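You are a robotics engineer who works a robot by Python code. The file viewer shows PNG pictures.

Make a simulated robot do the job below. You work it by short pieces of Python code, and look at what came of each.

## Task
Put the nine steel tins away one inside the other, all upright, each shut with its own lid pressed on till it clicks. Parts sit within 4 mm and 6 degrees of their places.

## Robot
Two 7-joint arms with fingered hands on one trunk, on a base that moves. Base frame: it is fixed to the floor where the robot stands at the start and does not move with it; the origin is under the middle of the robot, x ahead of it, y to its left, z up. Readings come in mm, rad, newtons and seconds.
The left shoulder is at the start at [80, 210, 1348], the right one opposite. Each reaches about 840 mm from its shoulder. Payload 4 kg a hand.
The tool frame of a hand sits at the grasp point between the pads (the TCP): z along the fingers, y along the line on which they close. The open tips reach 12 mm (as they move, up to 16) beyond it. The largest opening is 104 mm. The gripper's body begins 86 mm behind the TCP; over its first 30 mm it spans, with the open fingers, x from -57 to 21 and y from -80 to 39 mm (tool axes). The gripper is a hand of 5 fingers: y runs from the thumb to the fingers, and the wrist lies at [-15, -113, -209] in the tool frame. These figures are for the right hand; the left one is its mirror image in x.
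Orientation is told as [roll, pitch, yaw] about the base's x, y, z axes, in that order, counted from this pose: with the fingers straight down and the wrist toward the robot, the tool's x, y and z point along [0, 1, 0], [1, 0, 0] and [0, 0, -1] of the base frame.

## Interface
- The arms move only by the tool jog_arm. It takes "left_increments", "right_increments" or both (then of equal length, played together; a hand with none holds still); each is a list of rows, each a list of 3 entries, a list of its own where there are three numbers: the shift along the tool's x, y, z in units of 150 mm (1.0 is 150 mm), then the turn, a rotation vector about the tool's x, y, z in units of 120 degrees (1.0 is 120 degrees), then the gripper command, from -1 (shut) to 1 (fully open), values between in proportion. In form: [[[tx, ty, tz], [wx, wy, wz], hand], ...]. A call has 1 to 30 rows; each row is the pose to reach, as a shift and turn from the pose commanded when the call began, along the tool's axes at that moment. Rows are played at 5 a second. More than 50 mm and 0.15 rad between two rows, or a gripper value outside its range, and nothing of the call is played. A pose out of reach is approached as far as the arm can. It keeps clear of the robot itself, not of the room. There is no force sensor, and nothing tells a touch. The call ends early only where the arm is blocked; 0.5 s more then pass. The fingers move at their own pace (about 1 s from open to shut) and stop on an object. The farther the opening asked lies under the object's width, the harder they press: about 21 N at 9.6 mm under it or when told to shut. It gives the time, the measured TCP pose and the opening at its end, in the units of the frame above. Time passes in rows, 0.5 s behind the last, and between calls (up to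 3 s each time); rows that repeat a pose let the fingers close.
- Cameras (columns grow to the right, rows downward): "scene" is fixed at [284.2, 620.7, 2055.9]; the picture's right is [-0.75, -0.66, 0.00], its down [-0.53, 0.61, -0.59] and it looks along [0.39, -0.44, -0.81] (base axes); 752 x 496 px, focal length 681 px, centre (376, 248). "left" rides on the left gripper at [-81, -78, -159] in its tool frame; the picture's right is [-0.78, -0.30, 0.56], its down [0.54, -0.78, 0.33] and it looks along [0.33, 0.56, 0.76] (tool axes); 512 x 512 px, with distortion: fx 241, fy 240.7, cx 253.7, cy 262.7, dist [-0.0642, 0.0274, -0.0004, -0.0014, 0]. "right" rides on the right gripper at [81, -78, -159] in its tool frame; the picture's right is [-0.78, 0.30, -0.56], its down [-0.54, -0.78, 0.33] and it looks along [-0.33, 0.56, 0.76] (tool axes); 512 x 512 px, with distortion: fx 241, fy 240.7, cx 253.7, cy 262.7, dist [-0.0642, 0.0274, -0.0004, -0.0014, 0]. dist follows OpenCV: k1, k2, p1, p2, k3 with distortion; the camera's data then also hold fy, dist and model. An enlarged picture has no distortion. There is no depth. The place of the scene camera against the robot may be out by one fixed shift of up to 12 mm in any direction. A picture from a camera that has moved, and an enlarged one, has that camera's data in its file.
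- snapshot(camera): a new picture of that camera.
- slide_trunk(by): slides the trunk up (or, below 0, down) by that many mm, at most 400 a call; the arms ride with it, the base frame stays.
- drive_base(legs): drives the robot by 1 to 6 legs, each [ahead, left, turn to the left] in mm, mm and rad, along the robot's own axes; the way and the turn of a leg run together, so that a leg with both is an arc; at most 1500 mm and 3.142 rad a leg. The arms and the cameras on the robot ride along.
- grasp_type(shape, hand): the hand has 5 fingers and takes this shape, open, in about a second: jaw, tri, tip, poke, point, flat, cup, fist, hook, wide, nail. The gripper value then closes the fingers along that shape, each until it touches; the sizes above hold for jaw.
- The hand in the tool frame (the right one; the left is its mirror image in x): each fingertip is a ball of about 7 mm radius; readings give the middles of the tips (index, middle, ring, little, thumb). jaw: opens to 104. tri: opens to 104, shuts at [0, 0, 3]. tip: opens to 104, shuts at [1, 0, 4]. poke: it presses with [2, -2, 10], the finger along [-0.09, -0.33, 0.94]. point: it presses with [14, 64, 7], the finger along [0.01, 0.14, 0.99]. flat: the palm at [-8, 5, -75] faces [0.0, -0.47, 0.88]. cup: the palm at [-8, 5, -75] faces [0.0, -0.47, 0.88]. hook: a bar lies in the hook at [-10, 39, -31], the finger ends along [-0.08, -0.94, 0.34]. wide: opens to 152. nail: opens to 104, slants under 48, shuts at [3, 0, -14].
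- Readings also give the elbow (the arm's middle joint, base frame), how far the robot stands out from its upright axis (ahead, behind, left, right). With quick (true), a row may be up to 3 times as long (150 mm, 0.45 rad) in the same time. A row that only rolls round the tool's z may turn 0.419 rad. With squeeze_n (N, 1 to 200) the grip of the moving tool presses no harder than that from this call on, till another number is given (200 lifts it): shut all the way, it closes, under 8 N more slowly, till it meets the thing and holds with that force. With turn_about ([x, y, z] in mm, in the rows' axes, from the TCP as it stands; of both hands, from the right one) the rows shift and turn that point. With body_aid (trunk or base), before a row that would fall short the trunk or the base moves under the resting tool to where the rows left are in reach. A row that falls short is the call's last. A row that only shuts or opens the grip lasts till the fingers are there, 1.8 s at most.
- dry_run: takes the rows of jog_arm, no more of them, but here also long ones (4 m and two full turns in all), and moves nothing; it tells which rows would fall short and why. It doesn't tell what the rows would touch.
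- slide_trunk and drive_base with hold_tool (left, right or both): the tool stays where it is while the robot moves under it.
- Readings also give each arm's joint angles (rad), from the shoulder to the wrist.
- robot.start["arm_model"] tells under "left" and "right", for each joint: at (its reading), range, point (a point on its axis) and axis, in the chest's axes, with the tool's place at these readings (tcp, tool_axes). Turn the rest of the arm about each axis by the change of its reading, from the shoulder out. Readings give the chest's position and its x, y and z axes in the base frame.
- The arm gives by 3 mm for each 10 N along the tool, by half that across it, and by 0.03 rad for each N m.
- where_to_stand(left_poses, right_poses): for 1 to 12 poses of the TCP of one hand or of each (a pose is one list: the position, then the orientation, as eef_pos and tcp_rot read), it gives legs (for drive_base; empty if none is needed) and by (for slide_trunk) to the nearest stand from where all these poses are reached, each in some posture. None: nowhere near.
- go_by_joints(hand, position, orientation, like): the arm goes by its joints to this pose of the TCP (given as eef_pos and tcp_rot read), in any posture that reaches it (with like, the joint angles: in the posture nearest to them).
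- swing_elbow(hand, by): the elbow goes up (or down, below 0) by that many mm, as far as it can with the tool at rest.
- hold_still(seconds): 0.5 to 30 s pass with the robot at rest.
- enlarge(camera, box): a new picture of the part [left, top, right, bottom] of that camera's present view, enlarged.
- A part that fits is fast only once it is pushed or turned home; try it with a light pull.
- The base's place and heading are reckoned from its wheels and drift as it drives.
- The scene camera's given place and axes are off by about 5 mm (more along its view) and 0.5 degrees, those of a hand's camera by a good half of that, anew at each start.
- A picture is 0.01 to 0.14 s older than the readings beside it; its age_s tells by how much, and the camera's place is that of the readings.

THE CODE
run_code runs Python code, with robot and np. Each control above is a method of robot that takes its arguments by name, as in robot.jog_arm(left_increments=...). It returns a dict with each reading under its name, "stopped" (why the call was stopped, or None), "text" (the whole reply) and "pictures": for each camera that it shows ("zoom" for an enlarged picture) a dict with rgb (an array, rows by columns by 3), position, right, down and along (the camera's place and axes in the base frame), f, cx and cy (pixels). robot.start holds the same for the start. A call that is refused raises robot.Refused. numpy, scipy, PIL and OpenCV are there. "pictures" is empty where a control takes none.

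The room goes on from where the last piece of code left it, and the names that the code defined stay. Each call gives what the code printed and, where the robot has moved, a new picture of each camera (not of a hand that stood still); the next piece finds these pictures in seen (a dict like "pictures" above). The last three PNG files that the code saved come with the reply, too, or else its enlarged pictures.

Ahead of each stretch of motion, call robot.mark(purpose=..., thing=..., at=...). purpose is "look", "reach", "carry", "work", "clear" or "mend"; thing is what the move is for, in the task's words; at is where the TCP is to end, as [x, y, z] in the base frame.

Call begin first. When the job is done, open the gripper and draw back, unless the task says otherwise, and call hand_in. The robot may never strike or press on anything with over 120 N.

Request:
begin()

```text
The code runs in /workdir/runs/start0.
time_s: 0.0
left_eef_pos: [457.9, 203.6, 1155.4]
left_tcp_rot: [-0.001, 0.003, 0.001]
left_width: 103.9
left_shape: jaw
left_fingertips: [[-6.8, 58.5, 3.3], [10.9, 58.4, 4.4], [27.7, 59.6, 0.3], [43.2, 58.0, -18.2], [-0.3, -59.4, 1.9]]
left_joint angles: [0.344, 0.607, -0.361, 2.098, 0.209, -2.007, 0.18]
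left_elbow: [221.8, 270.4, 1092.0]
right_eef_pos: [529.1, -206.0, 1139.2]
right_tcp_rot: [0.001, 0.001, -0.001]
right_width: 103.7
right_shape: jaw
right_fingertips: [[6.0, 58.1, 2.7], [-11.1, 59.0, 3.5], [-27.6, 58.9, 0.5], [-42.4, 56.3, -19.0], [0.6, -59.0, 2.1]]
right_joint angles: [0.176, 0.661, -0.18, 1.831, 0.112, -1.831, 0.07]
right_elbow: [247.3, -240.7, 1099.7]
trunk travel left (down, up): [-723.0, 117.0]
robot x, y, heading: [0.3, 0.4, -0.002]
stands out: [605.0, 270.0, 324.0, 293.0]
chest position: [2.6, -0.6, 1351.7]
chest axes: [[1.0, 0.0, -0.0014], [0.0, 1.0, 0.0], [0.0014, 0.0, 1.0]]
at 0 s; pictures: scene, right, left
```

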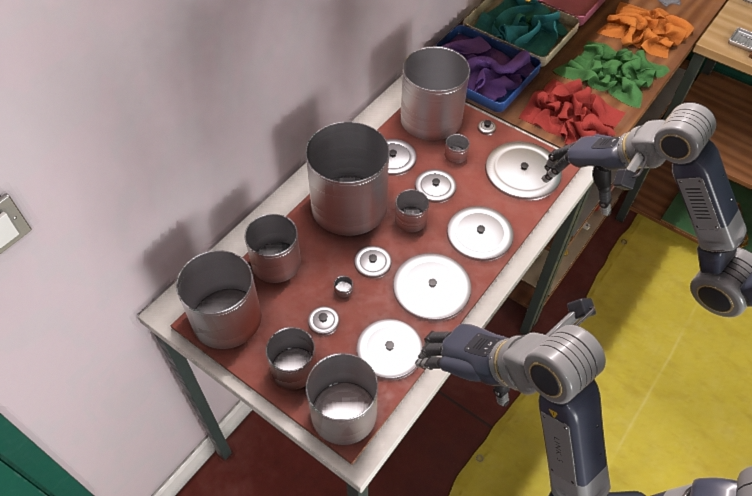

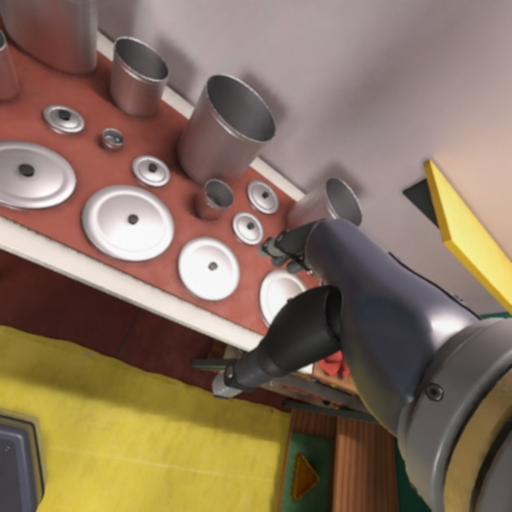

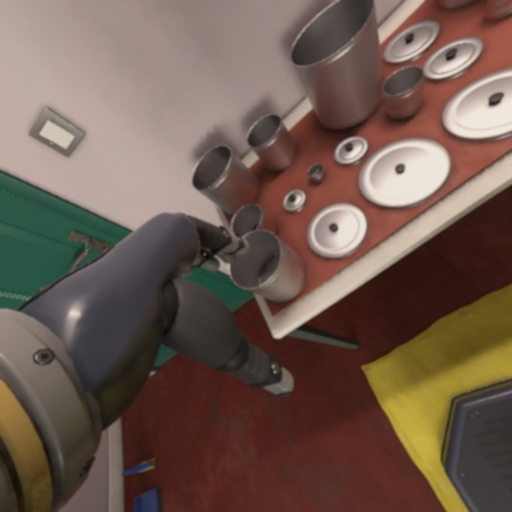

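```python
import numpy as np, cv2, json
from PIL import Image
s=robot.start
for k,v in s.items():
    if k=='pictures':
        for c,p in v.items():
            print(c,{a:(b if a!='rgb' else b.shape) for a,b in p.items()})
    elif k!='text': print(k,v)
z1=robot.enlarge(camera='scene',box=[150,180,450,480])
print({a:(b if a!='rgb' else b.shape) for a,b in z1['pictures']['zoom'].items()})
z2=robot.enlarge(camera='scene',box=[290,30,590,330])
```

```text
stopped None
time_s 0.0
left_eef_pos [457.9, 203.6, 1155.4]
left_tcp_rot [-0.001, 0.003, 0.001]
left_width 103.9
left_shape jaw
left_fingertips [[-6.8, 58.5, 3.3], [10.9, 58.4, 4.4], [27.7, 59.6, 0.3], [43.2, 58.0, -18.2], [-0.3, -59.4, 1.9]]
left_joint angles [0.344, 0.607, -0.361, 2.098, 0.209, -2.007, 0.18]
left_elbow [221.8, 270.4, 1092.0]
right_eef_pos [529.1, -206.0, 1139.2]
right_tcp_rot [0.001, 0.001, -0.001]
right_width 103.7
right_shape jaw
right_fingertips [[6.0, 58.1, 2.7], [-11.1, 59.0, 3.5], [-27.6, 58.9, 0.5], [-42.4, 56.3, -19.0], [0.6, -59.0, 2.1]]
right_joint angles [0.176, 0.661, -0.18, 1.831, 0.112, -1.831, 0.07]
right_elbow [247.3, -240.7, 1099.7]
trunk travel left (down, up) [-723.0, 117.0]
robot x, y, heading [0.3, 0.4, -0.002]
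stands out [605.0, 270.0, 324.0, 293.0]
chest position [2.6, -0.6, 1351.7]
chest axes [[1.0, 0.0, -0.0014], [0.0, 1.0, 0.0], [0.0014, 0.0, 1.0]]
scene {'position': array([ 284.2,  620.7, 2055.9]), 'right': array([-0.7505, -0.6609,  0.    ]), 'down': array([-0.5347,  0.6071, -0.5879]), 'along': array([ 0.3885, -0.4412, -0.809 ]), 'f': 681.4, 'cx': 376.0, 'cy': 248.0, 'age_s': 0.111, 'rgb': (496, 752, 3)}
right {'position': array([ 450. , -125. , 1299.8]), 'right': array([ 0.2964, -0.7775,  0.5546]), 'down': array([-0.7772, -0.5339, -0.333 ]), 'along': array([ 0.5551, -0.3323, -0.7625]), 'f': 241.0, 'cx': 253.7, 'cy': 262.7, 'fy': 240.7, 'dist': array([-0.0642,  0.0274, -0.0004, -0.0014,  0.    ]), 'model': 'radial', 'age_s': 0.118, 'rgb': (512, 512, 3)}
left {'position': array([ 382.2,  123.3, 1314.8]), 'right': array([-0.2972, -0.7772, -0.5546]), 'down': array([-0.7771,  0.5343, -0.3325]), 'along': array([ 0.5547,  0.3321, -0.7629]), 'f': 241.0, 'cx': 253.7, 'cy': 262.7, 'fy': 240.7, 'dist': array([-0.0642,  0.0274, -0.0004, -0.0014,  0.    ]), 'model': 'radial', 'age_s': 0.127, 'rgb': (512, 512, 3)}
arm_model {'left': {'at': [0.34418, 0.60703, -0.36128, 2.09858, 0.20909, -2.00748, 0.17907], 'range': [[-1.8675, 1.8675], [-1.15192, 2.16421], [-2.56563, 2.56563], [0.03491, 2.56563], [-2.86234, 2.86234], [-2.00713, 2.00713], [-3.00197, 3.00197]], 'point': [[78.1, 209.9, 68.0], [78.2, 210.0, -2.0], [126.6, 227.3, -75.8], [222.8, 269.2, -258.8], [248.8, 251.2, -166.0], [341.8, 218.4, 12.6], [384.1, 218.3, -43.3]], 'axis': [[-0.0014, 0.0, 1.0], [0.3374, -0.9414, 0.0004], [-0.5382, -0.1925, 0.8206], [0.0426, -0.9785, -0.2016], [-0.4562, 0.1605, -0.8753], [-0.1428, -0.9841, -0.106], [-0.6031, 0.0016, 0.7977]], 'slides': [False, False, False, False, False, False, False], 'tcp': [455.6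, 203.1, -196.5], 'tool_axes': [[0.0007, 1.0, -0.0014], [1.0, -0.0007, 0.0016], [0.0016, -0.0014, -1.0]]}, 'right': {'at': [0.17628, 0.66078, -0.17994, 1.83033, 0.11222, -1.8312, 0.07034], 'range': [[-1.8675, 1.8675], [-1.15192, 2.16421], [-2.56563, 2.56563], [0.03491, 2.56563], [-2.86234, 2.86234], [-2.00713, 2.00713], [-3.00197, 3.00197]], 'point': [[78.1, -210.1, 68.0], [78.2, -210.0, -2.0], [132.6, -219.7, -72.9], [243.9, -243.1, -250.7], [286.9, -234.9, -163.0], [412.0, -221.4, -2.4], [454.3, -221.4, -58.2]], 'axis': [[0.0014, 0.0, -1.0], [-0.1754, -0.9845, -0.0003], [0.6054, -0.1076, -0.7886], [-0.0336, -0.9934, 0.1098], [0.6132, 0.0662, 0.7872], [0.0549, -0.9976, 0.0411], [0.6035, 0.0004, -0.7973]], 'slides': [False, False, False, False, False, False, False], 'tcp': [526.0, -206.3, -211.3], 'tool_axes': [[0.0011, 1.0, 0.0013], [1.0, -0.0011, 0.0022], [0.0022, 0.0013, -1.0]]}}
{'position': array([ 284.2,  620.7, 2055.9]), 'right': array([-0.7505, -0.6609,  0.    ]), 'down': array([-0.5347,  0.6071, -0.5879]), 'along': array([ 0.3885, -0.4412, -0.809 ]), 'f': 1126.5, 'cx': 501.7, 'cy': 112.4, 'age_s': 0.111, 'rgb': (496, 752, 3)}
at 0 s; pictures: 002_zoom.png, 003_zoom.png
```

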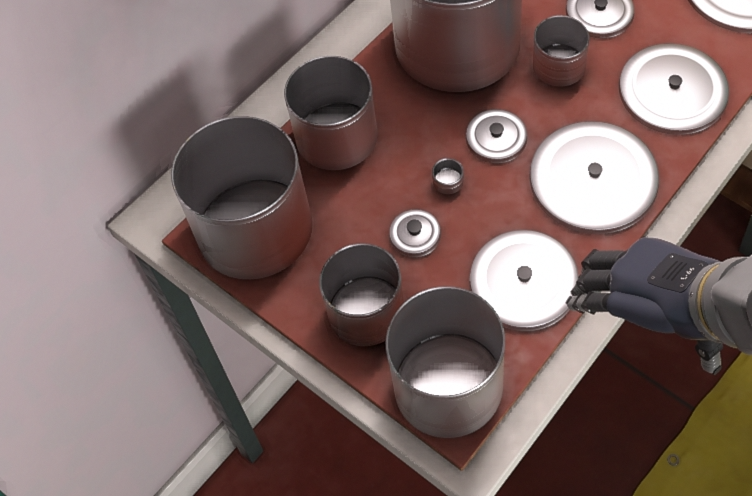

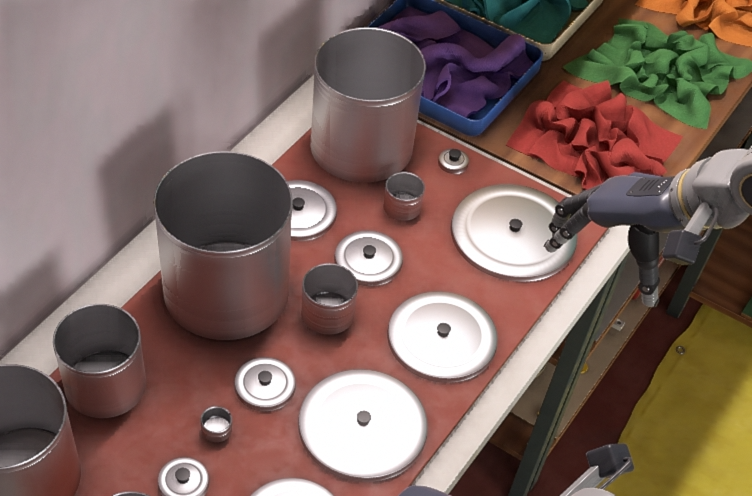

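```python
import os
print(os.getcwd(), os.listdir('.'))
def zoom(cam,box):
    return robot.enlarge(camera=cam,box=[int(b) for b in box])['pictures']['zoom']
def info(p): print({a:(b if a!='rgb' else b.shape) for a,b in p.items()})
zr=zoom('right',[0,20,340,360]); info(zr)
zl=zoom('left',[170,0,512,342]); info(zl)
```

```text
/workdir/runs/start0 ['now.json', '.link', '.new', '.mark', '.shown', 'printed.txt', 'pics']
{'position': array([ 450. , -125. , 1299.8]), 'right': array([ 0.2964, -0.7775,  0.5546]), 'down': array([-0.7772, -0.5339, -0.333 ]), 'along': array([ 0.5551, -0.3323, -0.7625]), 'f': 349.0, 'cx': 380.5, 'cy': 365.6, 'age_s': 0.118, 'rgb': (512, 512, 3)}
{'position': array([ 382.2,  123.3, 1314.8]), 'right': array([-0.2972, -0.7772, -0.5546]), 'down': array([-0.7771,  0.5343, -0.3325]), 'along': array([ 0.5547,  0.3321, -0.7629]), 'f': 346.9, 'cx': 123.9, 'cy': 392.5, 'age_s': 0.127, 'rgb': (512, 512, 3)}
at 0 s; pictures: 004_zoom.png, 005_zoom.png
```

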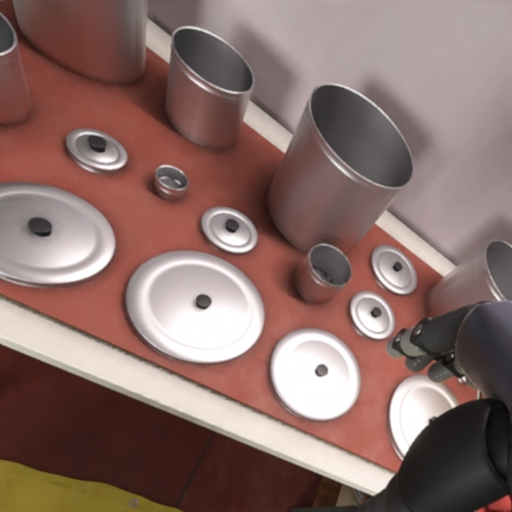

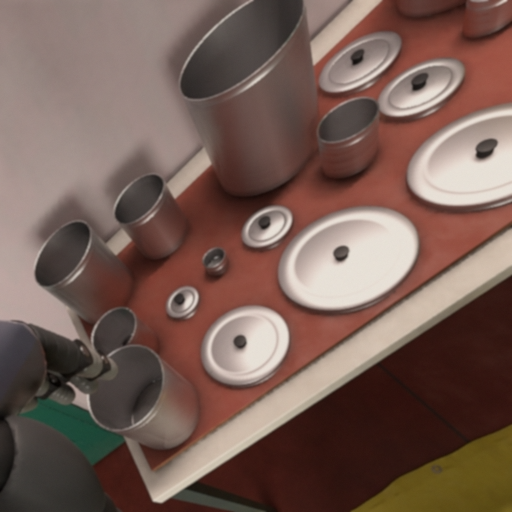

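```python
from scipy.optimize import least_squares
from scipy.spatial.transform import Rotation as Rot
def ray(p,u,v):
    if 'dist' in p and p.get('dist') is not None:
        K=np.array([[p['f'],0,p['cx']],[0,p.get('fy',p['f']),p['cy']],[0,0,1]])
        x,y=cv2.undistortPoints(np.array([[[u,v]]],float),K,np.array(p['dist']))[0,0]
    else:
        x=(u-p['cx'])/p['f']; y=(v-p['cy'])/p['f']
    d=p['right']*x+p['down']*y+p['along']
    return np.array(p['position'],float), d/np.linalg.norm(d)
def proj(p,X):
    X=np.atleast_2d(np.array(X,float))-p['position']
    x=X@p['right']/(X@p['along']); y=X@p['down']/(X@p['along'])
    if 'dist' in p and p.get('dist') is not None:
        k1,k2,p1,p2,k3=p['dist']; r2=x*x+y*y; f=1+k1*r2+k2*r2*r2
        x,y=x*f+2*p1*x*y+p2*(r2+2*x*x), y*f+p1*(r2+2*y*y)+2*p2*x*y
    return np.c_[p['cx']+p['f']*x,p['cy']+p.get('fy',p['f'])*y]
def onz(p,u,v,z):
    o,d=ray(p,u,v); return o+d*(z-o[2])/d[2]
def tri(obs):
    A=np.zeros((3,3));b=np.zeros(3)
    for p,u,v in obs:
        o,d=ray(p,u,v); M=np.eye(3)-np.outer(d,d); A+=M; b+=M@o
    X=np.linalg.solve(A,b)
    return X,[np.round(proj(p,X)[0]-[u,v],1) for p,u,v in obs]
S1=z1['pictures']['zoom'];S2=z2['pictures']['zoom']
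print(tri([(S1,525,272),(zr,40,225),(zl,240,341)]))
print(tri([(S1,595,169),(zr,203,300),(zl,341,252)]))
print(tri([(S1,675,80),(zr,321,370),(zl,487,147)]))
print(tri([(S1,497,128),(zr,232,224),(zl,265,222)]))
print(tri([(S1,414,226),(zr,97,142),(zl,179,298)]))
print(tri([(S2,369,251),(zr,376,312),(zl,420,80)]))
print(tri([(S2,298,203),(zr,398,266),(zl,357,56)]))
print(tri([(zr,40,225),(zl,240,341)]))
print(tri([(zr,203,300),(zl,341,252)]))
print(tri([(zr,321,370),(zl,487,147)]))
print(tri([(zr,232,224),(zl,265,222)]))
print(tri([(zr,97,142),(zl,179,298)]))
a=zoom('scene',[290,240,415,345]);b=zoom('scene',[385,100,520,245]);c=zoom('scene',[290,100,440,250])
```

```text
(array([679.97480521, 121.77512765, 847.41765108]), [array([4. , 3.7]), array([ 5.8, -2.2]), array([-1.7,  0.4])])
(array([710.7576555 , -51.34965181, 845.53351164]), [array([3.6, 2.4]), array([ 4.1, -2.2]), array([-2.5,  2. ])])
(array([ 719.66345542, -237.80582593,  842.60282947]), [array([3.9, 2.4]), array([ 3.5, -2.5]), array([-4.2,  3.5])])
(array([847.58694406, -14.44497076, 845.26512449]), [array([2.4, 3.4]), array([ 3.7, -0.9]), array([-1.8,  0.8])])
(array([825.42200469, 164.52881848, 846.36541043]), [array([2.8, 3.7]), array([ 5.1, -1.5]), array([-1.1,  0.8])])
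(array([ 886.41614256, -282.54551233,  839.76216639]), [array([2.3, 1.1]), array([ 2.7, -1.5]), array([-2.7,  4.3])])
(array([1025.25105521, -285.53781819,  840.4786524 ]), [array([1. , 1.1]), array([ 2.1, -1. ]), array([-1.1,  2.9])])
(array([671.52844477, 119.22989505, 855.92806357]), [array([ 0.6, -1.4]), array([0.8, 0.8])])
(array([700.43379365, -50.68756394, 857.15269166]), [array([ 0.6, -1.5]), array([1.2, 1. ])])
(array([ 706.34150066, -230.56587173,  858.24339538]), [array([ 0.6, -1.6]), array([1.8, 1.2])])
(array([834.49027694, -13.91301846, 855.64550958]), [array([ 0.3, -0.8]), array([0.5, 0.6])])
(array([813.11543883, 160.88537164, 856.17645697]), [array([ 0.5, -1.7]), array([0.9, 0.9])])
at 0 s; pictures: 006_zoom.png, 007_zoom.png, 008_zoom.png
```

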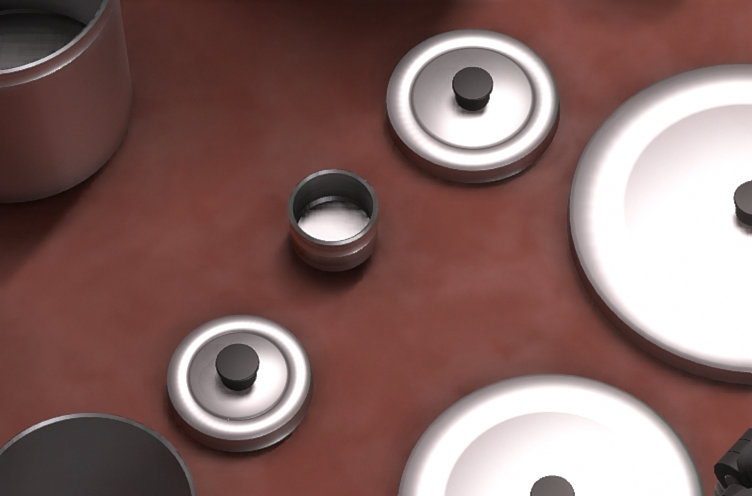

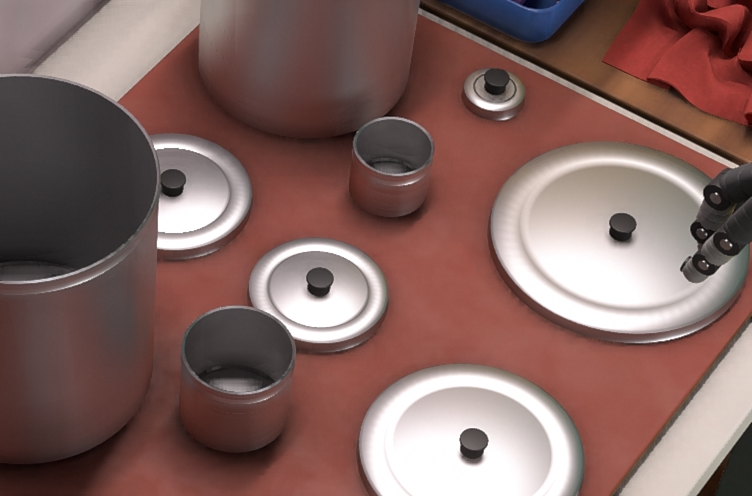

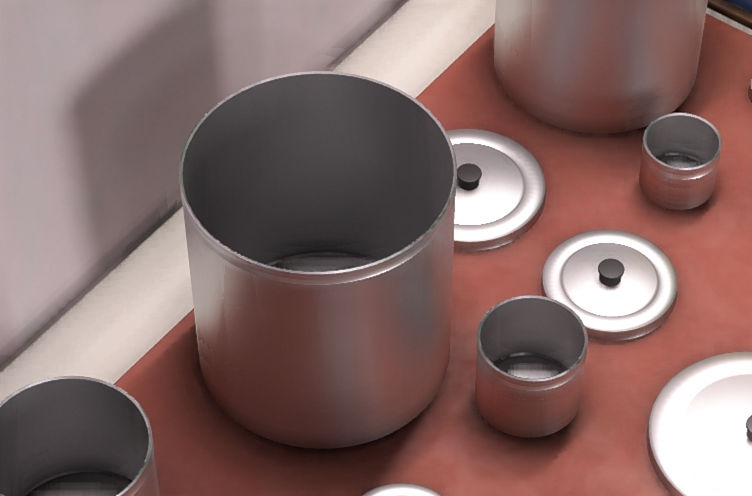

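```python
boxes={'A':[295,110,400,245],'B':[390,38,480,148],'C':[165,240,270,355],'D':[295,345,390,452],'E':[230,203,315,290],'F':[250,315,330,398],'G':[370,170,455,253],'H':[415,105,500,188],'I':[300,245,385,328],
'a':[475,130,570,213],'b':[385,245,480,330],'c':[440,192,525,275],'d':[348,306,433,389],'e':[355,115,440,198],'f':[393,142,478,225],'g':[330,220,415,303],'h':[281,278,366,361],'i':[445,85,530,168]}
Z0={k:zoom('scene',b) for k,b in boxes.items()}
def mosaic(ims,ncol,name):
    h=max(i.shape[0] for i in ims); w=max(i.shape[1] for i in ims)
    nr=(len(ims)+ncol-1)//ncol
    M=np.zeros((h*nr,w*ncol,3),np.uint8)
    for k,i in enumerate(ims):
        r,c=divmod(k,ncol); M[r*h:r*h+i.shape[0],c*w:c*w+i.shape[1]]=i
    Image.fromarray(M).save(name)
mosaic([Z0[k]['rgb'][:,126:626] for k in 'ABCDEFGHI'],3,'tins.png')
mosaic([Z0[k]['rgb'][:,126:626] for k in 'abcdefghi'],3,'lids.png')
print({k:Z0[k]['f'] for k in Z0})
```

```text
{'A': 2503.4, 'B': 3072.4, 'C': 2938.8, 'D': 3158.5, 'E': 3884.6, 'F': 4071.8, 'G': 4071.8, 'H': 4071.8, 'I': 4071.8, 'a': 4071.8, 'b': 3976.0, 'c': 4071.8, 'd': 4071.8, 'e': 4071.8, 'f': 4071.8, 'g': 4071.8, 'h': 4071.8, 'i': 4071.8}
at 0 s; pictures: tins.png, lids.png
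```

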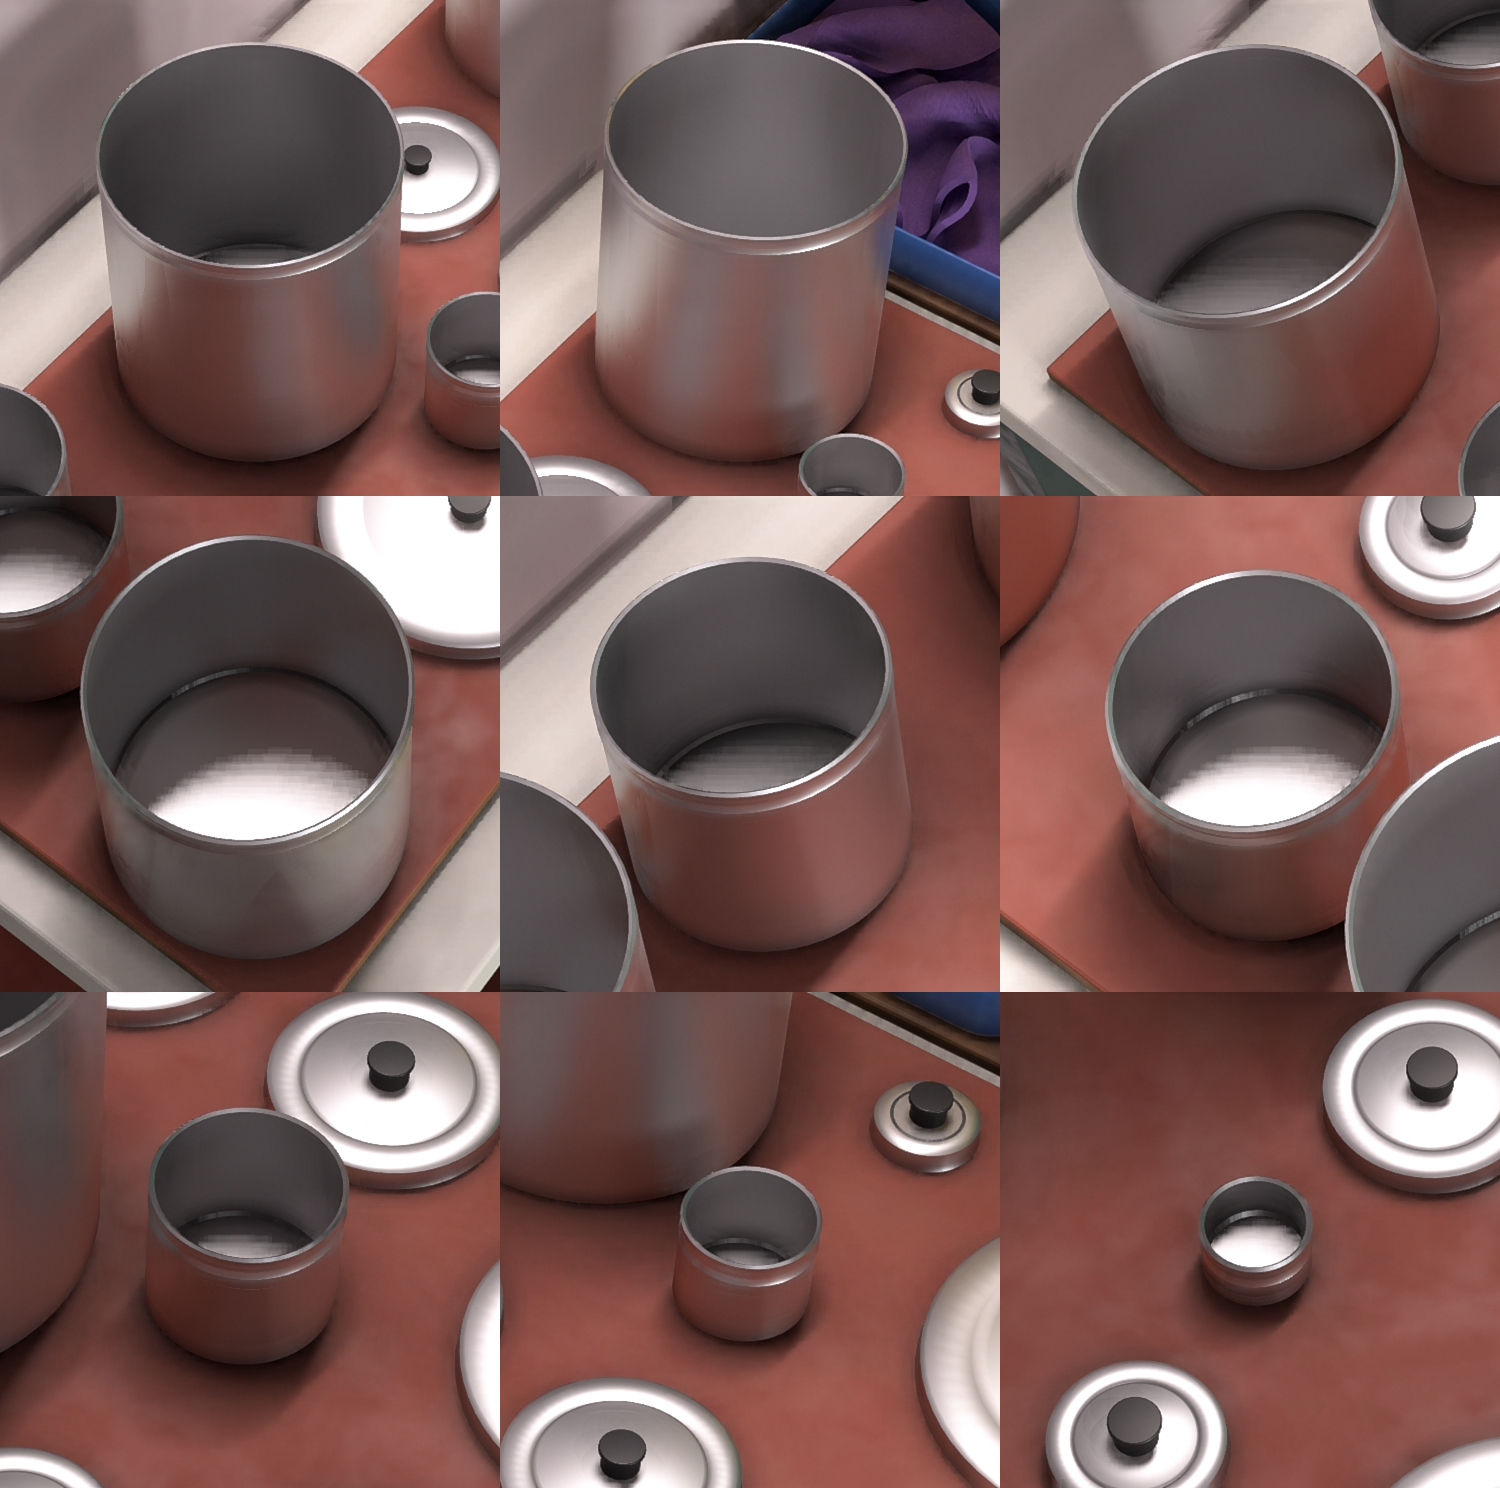

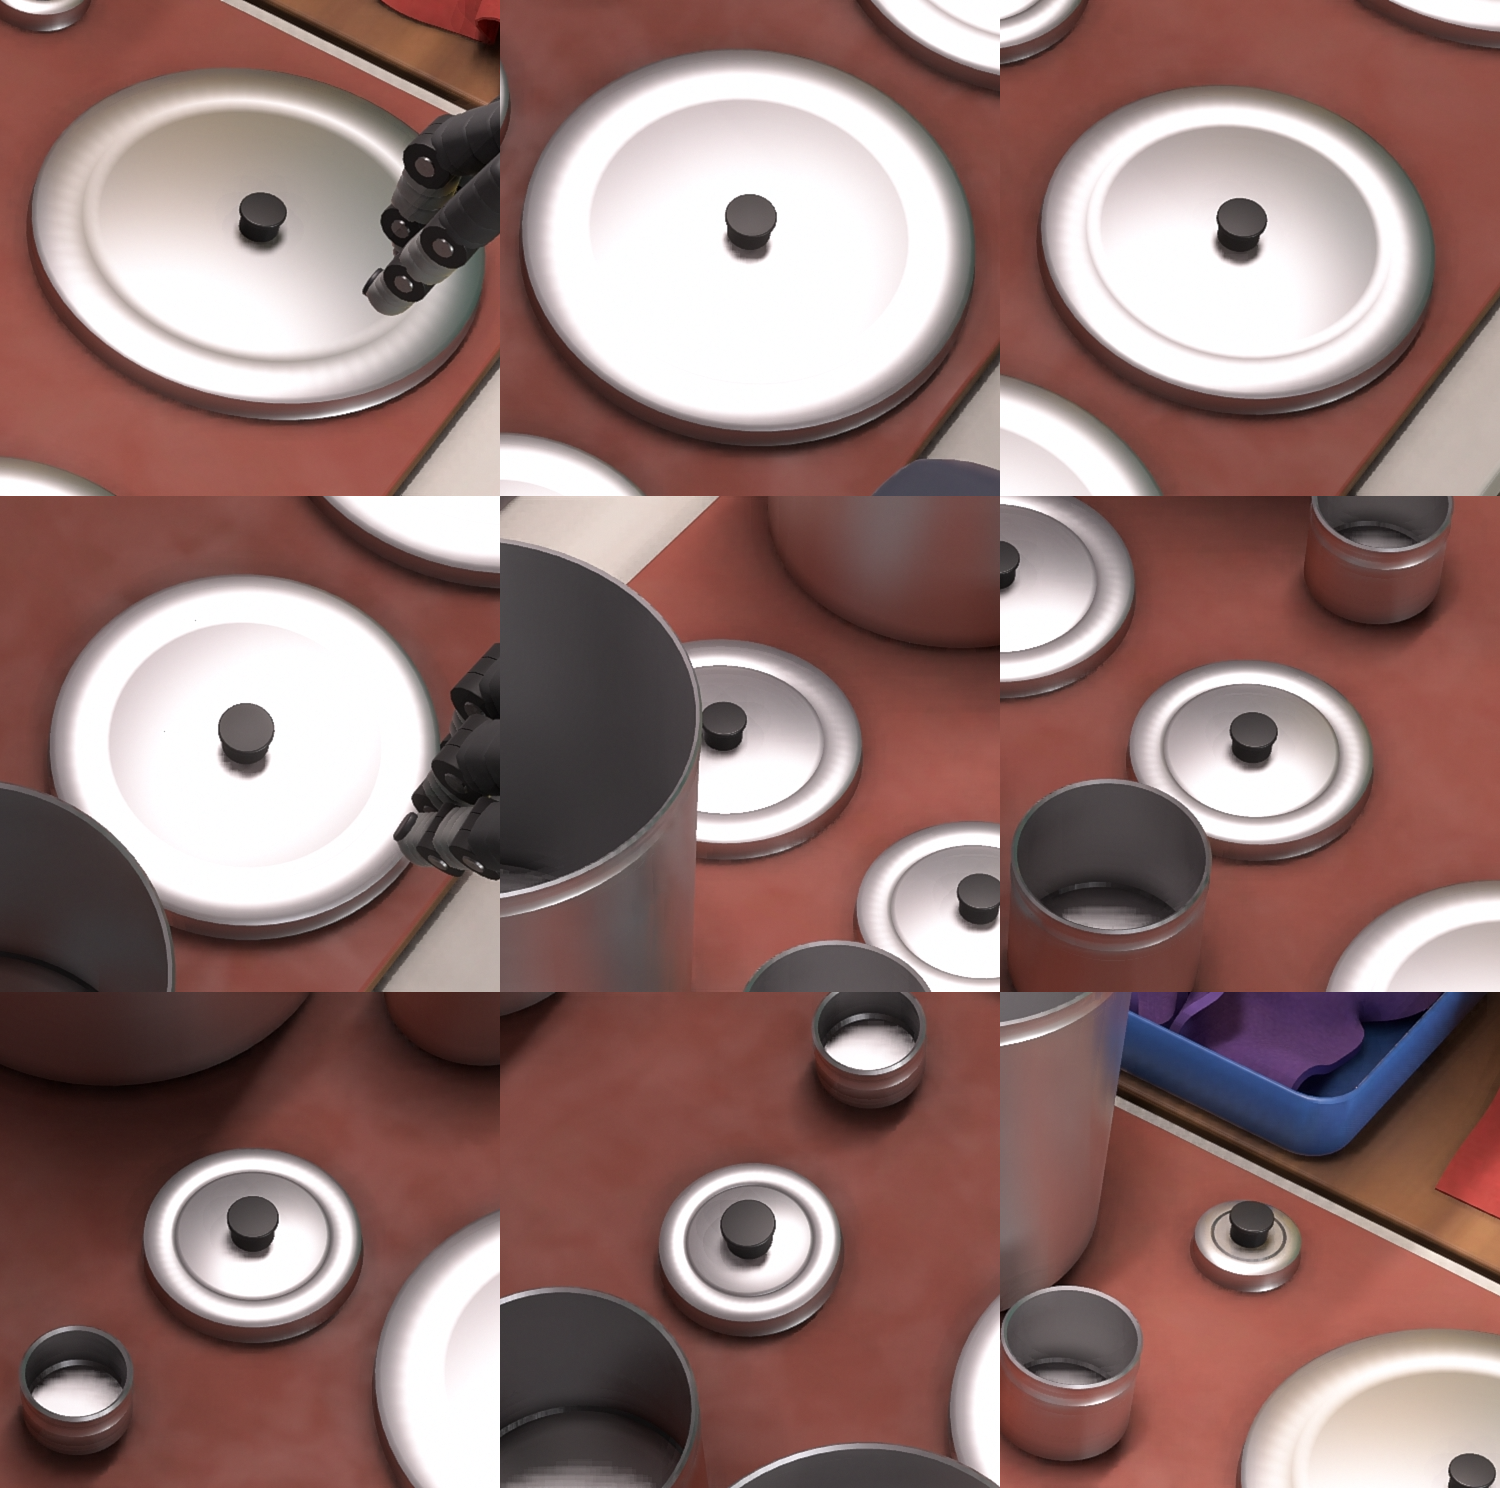

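```python
TH=np.linspace(0,2*np.pi,360,endpoint=False)
def circ(x,y,z,r,th=TH): return np.c_[x+r*np.cos(th),y+r*np.sin(th),np.full(len(th),z)]
def bbox(p,x,y,z,r):
    q=proj(p,circ(x,y,z,r)); return np.array([q[:,0].min(),q[:,0].max(),q[:,1].min(),q[:,1].max()])
tb={'A':(97,403,42,268,461),'B':(105,408,39,241,460),'C':(73,401,44,318,470),'D':(81,414,39,350,462),'E':(90,393,61,302,455),'F':(106,400,74,336,445),'G':(148,349,116,271,372),'H':(179,322,174,278,350),'I':(199,313,184,280,313)}
ZT=820
tin0={}
for k,(l,r,t,b,bb) in tb.items():
    p=Z0[k]; X=onz(p,(l+r)/2+126,(t+b)/2,ZT+100)
    def f(v):
        return np.r_[bbox(p,*v)-[l+126,r+126,t,b], bbox(p,v[0],v[1],ZT+1,v[3]-0.5)[3]-bb]
    s_=least_squares(f,[X[0],X[1],ZT+100,50]); tin0[k]=s_.x
    print(k,np.round(s_.x,1),'D',round(2*s_.x[3],1),'H',round(s_.x[2]-ZT,1),np.round(s_.fun,1))
lb={'a':(30,486,67,420),'b':(22,475,49,446),'c':(38,436,85,415),'d':(50,442,79,444),'e':(None,362,143,364),'f':(128,374,164,365),'g':(143,364,157,352),'h':(158,344,171,345),'i':(192,302,215,300)}
kn={'a':(239,287,192,228),'b':(225,277,194,237),'c':(216,267,198,238),'d':(218,274,206,257),'e':(201,247,205,240),'f':(229,278,216,253),'g':(227,279,204,246),'h':(220,276,207,255),'i':(229,274,208,241)}
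lid0={}
for k,(l,r,t,b) in lb.items():
    p=Z0[k]; X=onz(p,250+126,250,ZT+10); K=kn[k]
    def f(v):
        B0=bbox(p,v[0],v[1],ZT,v[2]);B1=bbox(p,v[0],v[1],ZT+9,v[2])
        e=np.array([min(B0[0],B1[0])-(l or 0)-126,max(B0[1],B1[1])-r-126,B1[2]-t,B0[3]-b])
        if l is None: e[0]=0
        if k=='i': e[2]=0
        return np.r_[e,bbox(p,v[0],v[1],v[3],v[4])-[K[0]+126,K[1]+126,K[2],K[3]]]
    s_=least_squares(f,[X[0],X[1],50,ZT+25,9]); lid0[k]=s_.x
    print(k,np.round(s_.x,1),'D',round(2*s_.x[2],1),'H',round(s_.x[3]-ZT,1),np.round(s_.fun,1))
```

```text
A [1004.7 -105.7 1002.    89.3] D 178.5 H 182.0 [-0.9  0.9  1.3 -1.2  0. ]
B [1044.8 -463.4  981.3   81.4] D 162.7 H 161.3 [-0.9  0.9  1.4 -1.4  0. ]
C [990.  287.2 962.1  72.4] D 144.7 H 142.1 [-0.4  0.4  0.6 -0.5  0. ]
D [666.5 277.5 939.6  63.5] D 127.1 H 119.6 [-0.5  0.5  0.5 -0.5  0. ]
E [1016.5  120.6  922.    55.3] D 110.5 H 102.0 [-0.1  0.1  0.1 -0.1  0. ]
F [803.7 275.1 902.3  46.3] D 92.6 H 82.3 [ 0.2 -0.2 -0.2  0.2  0. ]
G [ 870.3 -167.5  883.2   37.6] D 75.3 H 63.2 [-0.1  0.1  0.1 -0.1  0. ]
H [ 917.  -398.5  864.    29.2] D 58.4 H 44.0 [-0.4  0.4  0.5 -0.5 -0. ]
I [856.1  75.4 843.8  20.2] D 40.4 H 23.8 [-0.1  0.1  0.1 -0.1 -0. ]
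a [ 761.4 -465.3   91.9  841.2    9.7] D 183.8 H 21.2 [-1.7  0.9  1.7 -1.7  0.2  0.6  0.4 -0.2]
b [718.  -54.1  83.2 842.    9.4] D 166.4 H 22.0 [-0.8  1.1  1.2 -1.1  0.  -0.3 -0.2  0.1]
c [ 725.8 -238.5   74.9  841.8    9.5] D 149.8 H 21.8 [-0.7  0.5  0.7 -0.7  0.2  0.  -0.1  0.1]
d [688.4 119.7  66.1 842.6   9.4] D 132.2 H 22.6 [-0.8  0.2  0.6 -0.6  0.   0.6  0.3 -0.3]
e [1027.9 -287.2   57.9  841.7    9.6] D 115.8 H 21.7 [ 0.   1.1  0.8 -0.7 -0.9 -0.2  0.5 -0.5]
f [ 889.8 -282.7   49.   841.6    9.7] D 98.0 H 21.6 [-0.5  0.3  0.5 -0.5  0.   0.1  0.1 -0.1]
g [854.6 -17.3  40.6 842.6   9.4] D 81.2 H 22.6 [-0.2 -0.2 -0.   0.   0.3  0.1 -0.2  0.1]
h [833.3 161.1  32.  842.4   9.6] D 63.9 H 22.4 [-0.1  0.1  0.1 -0.1  0.2 -0.1 -0.2  0.2]
i [ 914.5 -525.2   22.9  841.8    9.7] D 45.8 H 21.8 [-0.4 -0.3  0.  -0.1 -0.   0.7  0.6 -0.5]
at 0 s; pictures: none, as the robot has not moved
```

```python
h1=zoom('scene',[520,120,660,230]); h2=zoom('right',[190,200,400,410]); h3=zoom('scene',[400,290,620,440])
P0=robot.start['pictures']
sc=P0['scene']
for uv in [(358,491),(596,163),(138,314),(352,473),(170,326),(584,163)]:
    print(uv,onz(sc,*uv,818).round())
# base corners
for z in (0,150,250,350):
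    print(z,onz(P0['right'],38,425,z).round(),onz(P0['right'],44,490,z).round(),onz(P0['left'],452,400,z).round(),onz(P0['left'],510,380,z).round(),onz(P0['left'],443,460,z).round())
print(onz(sc,227,457,0),onz(sc,524,333,0))
```

```text
(358, 491) [549. 369. 818.]
(596, 163) [ 642. -608.  818.]
(138, 314) [1140.  404.  818.]
(352, 473) [578. 352. 818.]
(170, 326) [1067.  378.  818.]
(584, 163) [ 665. -589.  818.]
0 [ 224. -113.    0.] [  68. -255.    0.] [233. 107.   0.] [239. -96.   0.] [ 74. 256.   0.]
150 [ 250. -114.  150.] [ 112. -240.  150.] [250. 109. 150.] [255. -71. 150.] [109. 241. 150.]
250 [ 267. -115.  250.] [ 142. -230.  250.] [262. 110. 250.] [266. -54. 250.] [132. 231. 250.]
350 [ 285. -116.  350.] [ 171. -220.  350.] [273. 111. 350.] [277. -38. 350.] [156. 221. 350.]
[1091.75846737  391.12897244    0.        ] [ 654.19382154 -565.33912408    0.        ]
at 0 s; pictures: 027_zoom.png, 028_zoom.png, 029_zoom.png
```

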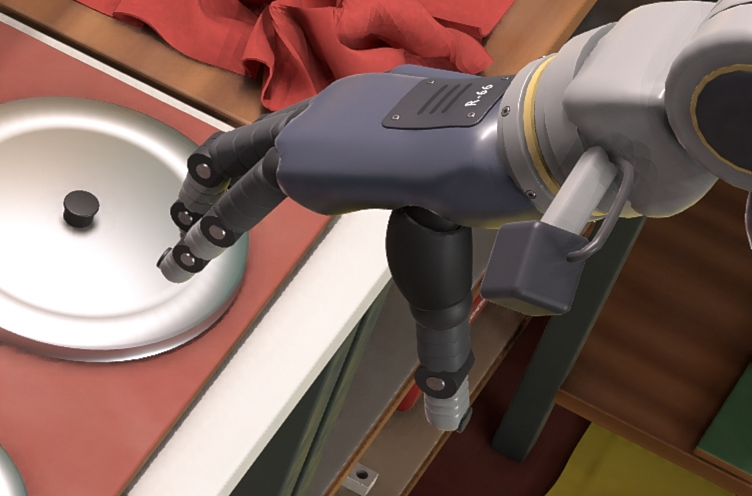

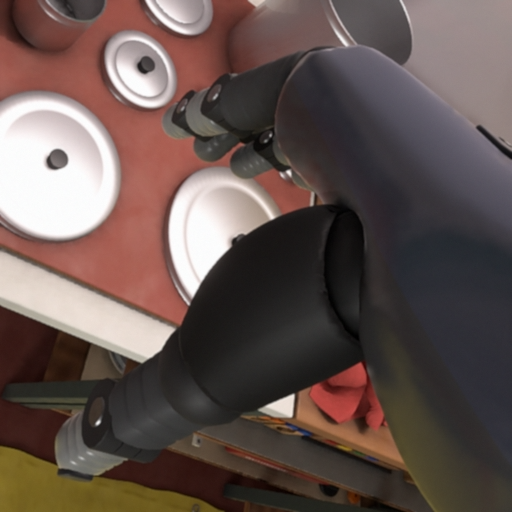

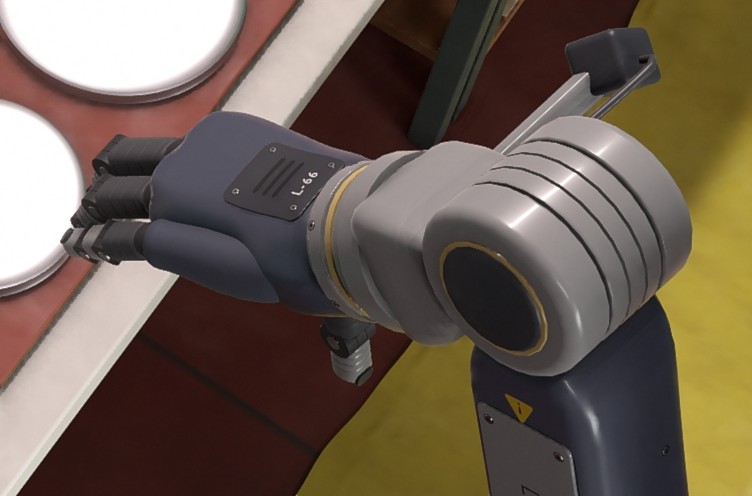

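```python
AM=robot.start['arm_model']['right']
R0=np.array([[0,1,0],[1,0,0],[0,0,-1]],float).T
def Rtool(rpy): return Rot.from_euler('xyz',rpy).as_matrix()@R0
def fk(q):
    R=np.eye(3);t=np.zeros(3);pts=[]
    for i in range(7):
        p=np.array(AM['point'][i]);a=np.array(AM['axis'][i]);a=a/np.linalg.norm(a)
        pts.append(R@p+t)
        Ri=Rot.from_rotvec(a*(q[i]-AM['at'][i])).as_matrix()
        t=t+R@(p-Ri@p);R=R@Ri
    return R@np.array(AM['tcp'])+t, R@np.array(AM['tool_axes']).T, np.array(pts)
RNG=np.array(AM['range'])
def ik(X,yaw,base,zc=1351.7,q0=None):
    Rb=Rot.from_euler('z',base[2]).as_matrix();tb_=np.array([base[0],base[1],zc])
    Xc=Rb.T@(np.array(X)-tb_);Rc=Rb.T@Rtool([0,0,yaw])
    if q0 is None:
        q0=np.array(AM['at']); q0[0]=np.clip(-np.arctan2(Xc[1]+210,Xc[0]-78),-1.8,1.8)
    def f(q):
        p,R,_=fk(q); return np.r_[p-Xc,200*Rot.from_matrix(R@Rc.T).as_rotvec(),0.3*(q-q0)]
    s=least_squares(f,np.clip(q0,RNG[:,0]+1e-3,RNG[:,1]-1e-3),bounds=(RNG[:,0],RNG[:,1]))
    pts=fk(s.x)[2]@Rb.T+tb_
    return s.x,np.linalg.norm(s.fun[:6]),pts
base=(310,-5,0.66)
sh=np.array([501,-122])
T={**{k:(v[0],v[1],837) for k,v in lid0.items()},**{k:(v[0],v[1],v[2]-12) for k,v in tin0.items()},'Dup':(666,277,1110),'Cup':(990,287,1160),'Bup':(1045,-463,1190),'Aup':(1005,-106,1190),'mid':(800,-100,1150)}
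for k,X in T.items():
    yaw=np.arctan2(X[1]-sh[1],X[0]-sh[0])
    q,e,pts=ik(X,yaw,base)
    print(k,round(np.degrees(yaw)),np.round(q,2),round(e,1),pts[3].round(),round(np.linalg.norm(pts[5]-pts[1])))
ps=[[*T[k],0,0,float(np.arctan2(T[k][1]-sh[1],T[k][0]-sh[0]))] for k in ['i','e','B','C','D','b','E','a']]
try: print(robot.where_to_stand(right_poses=[[float(a) for a in p] for p in ps]))
except Exception as ex: print(ex)
```

```text
a -53 [ 1.71  0.12 -0.09  1.37  0.04 -0.85 -0.05] 0.0 [ 508. -138. 1049.] 439
b 17 [ 0.38 -0.57  0.04  1.87  0.09 -0.65 -0.11] 0.0 [ 328. -171. 1108.] 325
c -27 [ 1.18 -0.48  0.03  1.83  0.08 -0.7  -0.11] 0.0 [ 365.  -44. 1093.] 334
d 52 [-0.18 -0.29 -0.    1.72  0.06 -0.79 -0.11] 0.0 [ 430. -202. 1068.] 360
e -17 [ 1.07  0.56 -0.15  0.82  0.07 -0.73  0.01] 0.0 [ 630. -182. 1084.] 534
f -22 [ 1.17  0.09 -0.08  1.4   0.04 -0.85 -0.05] 0.0 [ 506. -127. 1049.] 432
g 16 [ 0.48 -0.08 -0.04  1.56  0.04 -0.84 -0.08] 0.0 [ 457. -132. 1052.] 397
h 40 [ 0.08  0.14 -0.09  1.35  0.04 -0.85 -0.04] 0.0 [ 522. -111. 1050.] 444
i -44 [ 1.52  0.66 -0.15  0.66  0.09 -0.68  0.01] 0.0 [ 608. -253. 1101.] 554
A 2 [ 0.75  0.47 -0.12  1.47  0.06 -1.29  0.01] 0.0 [ 619. -136. 1074.] 419
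B -32 [ 1.3   0.93 -0.14  0.65  0.1  -0.94  0.01] 0.0 [ 684. -261. 1155.] 556
C 40 [ 0.04  0.91 -0.14  0.62  0.11 -0.89  0.01] 0.0 [ 685.    6. 1151.] 559
D 67 [-0.39  0.17 -0.09  1.62  0.04 -1.15 -0.03] 0.0 [ 518.  -96. 1051.] 385
E 25 [ 0.33  0.62 -0.14  0.97  0.07 -0.94  0.01] 0.0 [ 651.  -73. 1094.] 512
F 53 [-0.13  0.37 -0.13  1.26  0.05 -0.98 -0.01] 0.0 [ 565.  -61. 1063.] 461
G -7 [ 0.89 -0.07 -0.05  1.67  0.04 -0.95 -0.07] 0.0 [ 461. -114. 1052.] 374
H -34 [ 1.37  0.36 -0.13  1.15  0.05 -0.86 -0.01] 0.0 [ 564. -181. 1062.] 482
I 29 [ 0.27  0.04 -0.07  1.43  0.04 -0.83 -0.06] 0.0 [ 495. -127. 1049.] 426
Dup 68 [-0.38  0.54 -0.11  1.88  0.07 -1.77  0.02] 0.0 [ 571.   -6. 1082.] 321
Cup 40 [ 0.04  1.17 -0.12  0.88  0.11 -1.4   0.02] 0.0 [ 721.   30. 1214.] 526
Bup -32 [ 1.3   1.24 -0.12  0.84  0.11 -1.44  0.02] 0.0 [ 723. -290. 1235.] 531
Aup 2 [ 0.74  0.91 -0.11  1.58  0.1  -1.84  0.04] 0.0 [ 725. -143. 1150.] 395
mid 4 [ 1.53  0.69 -0.96  2.37  0.55 -2.01  0.53] 0.0 [ 606. -273. 1111.] 187
{'stopped': None, 'text': 'legs: [[450.0, 0.0, 0.0], [0.0, 0.0, 0.524]]\nby: 0.0', 'legs': [[450.0, 0.0, 0.0], [0.0, 0.0, 0.524]], 'by': 0.0, 'pictures': {}}
at 0 s; pictures: scene
```

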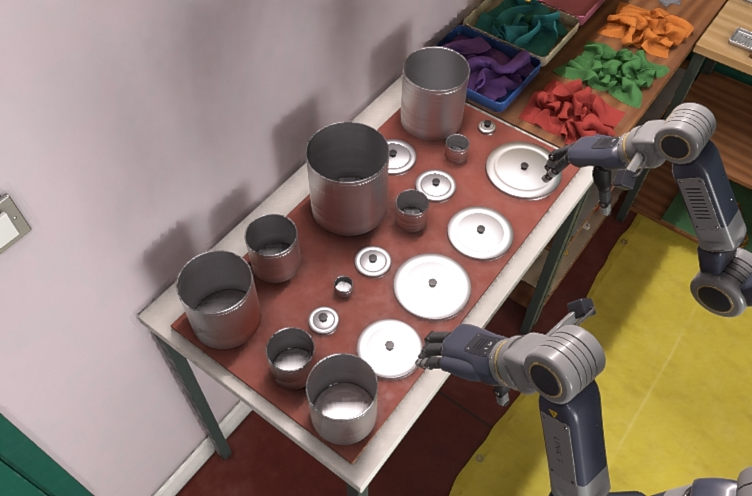

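```python
def box_for(p,pts,margin=6,minw=86,W=512,H=512):
    q=proj(p,pts); c=(q.min(0)+q.max(0))/2; w=max((q.max(0)-q.min(0)).max()+2*margin,minw); w=min(w,W,H)
    c=np.clip(c,[w/2,w/2],[W-w/2,H-w/2])
    return [int(round(c[0]-w/2)),int(round(c[1]-w/2)),int(round(c[0]+w/2)),int(round(c[1]+w/2))]
def objpts(k):
    if k.isupper():
        x,y,z,r=tin0[k]; return np.r_[circ(x-9,y,z+8,r),circ(x-9,y,828,r)]
    x,y,r=lid0[k][:3]; return np.r_[circ(x-9,y,828,r),circ(x-9,y,850,9)]
ZR0={k:zoom('right',box_for(P0['right'],objpts(k))) for k in 'AEGIbcefgh'}
ZL0={k:zoom('left',box_for(P0['left'],objpts(k))) for k in 'CEGIbdgh'}
FT0={'r':zoom('right',[200,215,300,315]),'rt':zoom('right',[185,335,285,435]),'sr':zoom('scene',[520,135,645,218]),'sl':zoom('scene',[400,325,525,408])}
robot.mark(purpose='reach',thing='lid of the smallest tin',at=[914,-525,845])
r=robot.grasp_type(shape='tri',hand='right'); print(r['text'])
r=robot.drive_base(legs=[[303,-123,0.72]]); print(r['text'])
```

```text
time_s: 0.9
left_eef_pos: [457.6, 203.7, 1155.0]
left_tcp_rot: [-0.001, 0.003, 0.001]
left_width: 103.9
left_shape: jaw
left_fingertips: [[-6.8, 58.5, 3.3], [10.9, 58.4, 4.4], [27.7, 59.6, 0.3], [43.2, 58.0, -18.2], [-0.3, -59.4, 1.9]]
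left_joint angles: [0.344, 0.606, -0.361, 2.098, 0.209, -2.007, 0.178]
left_elbow: [221.8, 270.4, 1092.0]
right_eef_pos: [528.8, -205.8, 1138.8]
right_tcp_rot: [0.001, 0.002, -0.001]
right_width: 101.9
right_shape: tri
right_fingertips: [[9.0, 57.7, 2.8], [-8.3, 59.6, 4.5], [-25.2, -8.3, -49.8], [-36.8, -8.4, -55.0], [0.6, -59.0, 2.1]]
right_joint angles: [0.176, 0.66, -0.18, 1.831, 0.112, -1.831, 0.072]
right_elbow: [247.3, -240.7, 1099.7]
trunk travel left (down, up): [-723.0, 117.0]
robot x, y, heading: [0.3, 0.4, -0.002]
stands out: [605.0, 270.0, 324.0, 293.0]
chest position: [2.6, -0.6, 1351.7]
chest axes: [[1.0, 0.0, -0.0013], [0.0, 1.0, 0.0], [0.0013, 0.0, 1.0]]
time_s: 3.9
left_eef_pos: [526.3, 446.6, 1155.3]
left_tcp_rot: [0.0, 0.003, 0.721]
left_width: 103.9
left_shape: jaw
left_fingertips: [[-6.8, 58.5, 3.3], [10.9, 58.4, 4.4], [27.7, 59.6, 0.3], [43.2, 58.0, -18.2], [-0.3, -59.4, 1.9]]
left_joint angles: [0.349, 0.606, -0.358, 2.108, 0.213, -2.014, 0.176]
left_elbow: [303.7, 343.7, 1090.1]
right_eef_pos: [849.7, 185.7, 1139.3]
right_tcp_rot: [0.004, 0.001, 0.72]
right_width: 101.9
right_shape: tri
right_fingertips: [[9.0, 57.7, 2.8], [-8.3, 59.6, 4.5], [-24.9, -8.1, -54.7], [-36.0, -8.4, -61.3], [0.3, -59.3, 1.9]]
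right_joint angles: [0.175, 0.66, -0.182, 1.841, 0.11, -1.84, 0.073]
right_elbow: [659.5, -28.1, 1095.8]
trunk travel left (down, up): [-723.0, 117.0]
robot x, y, heading: [319.0, -5.4, 0.722]
stands out: [605.0, 270.0, 322.0, 295.0]
chest position: [321.5, -7.3, 1350.7]
chest axes: [[0.7502, 0.6613, -0.0034], [-0.6612, 0.7502, 0.0025], [0.0042, 0.0004, 1.0]]
at 4 s; pictures: scene, right, left, 051_zoom.png, 052_zoom.png, 053_zoom.png
```

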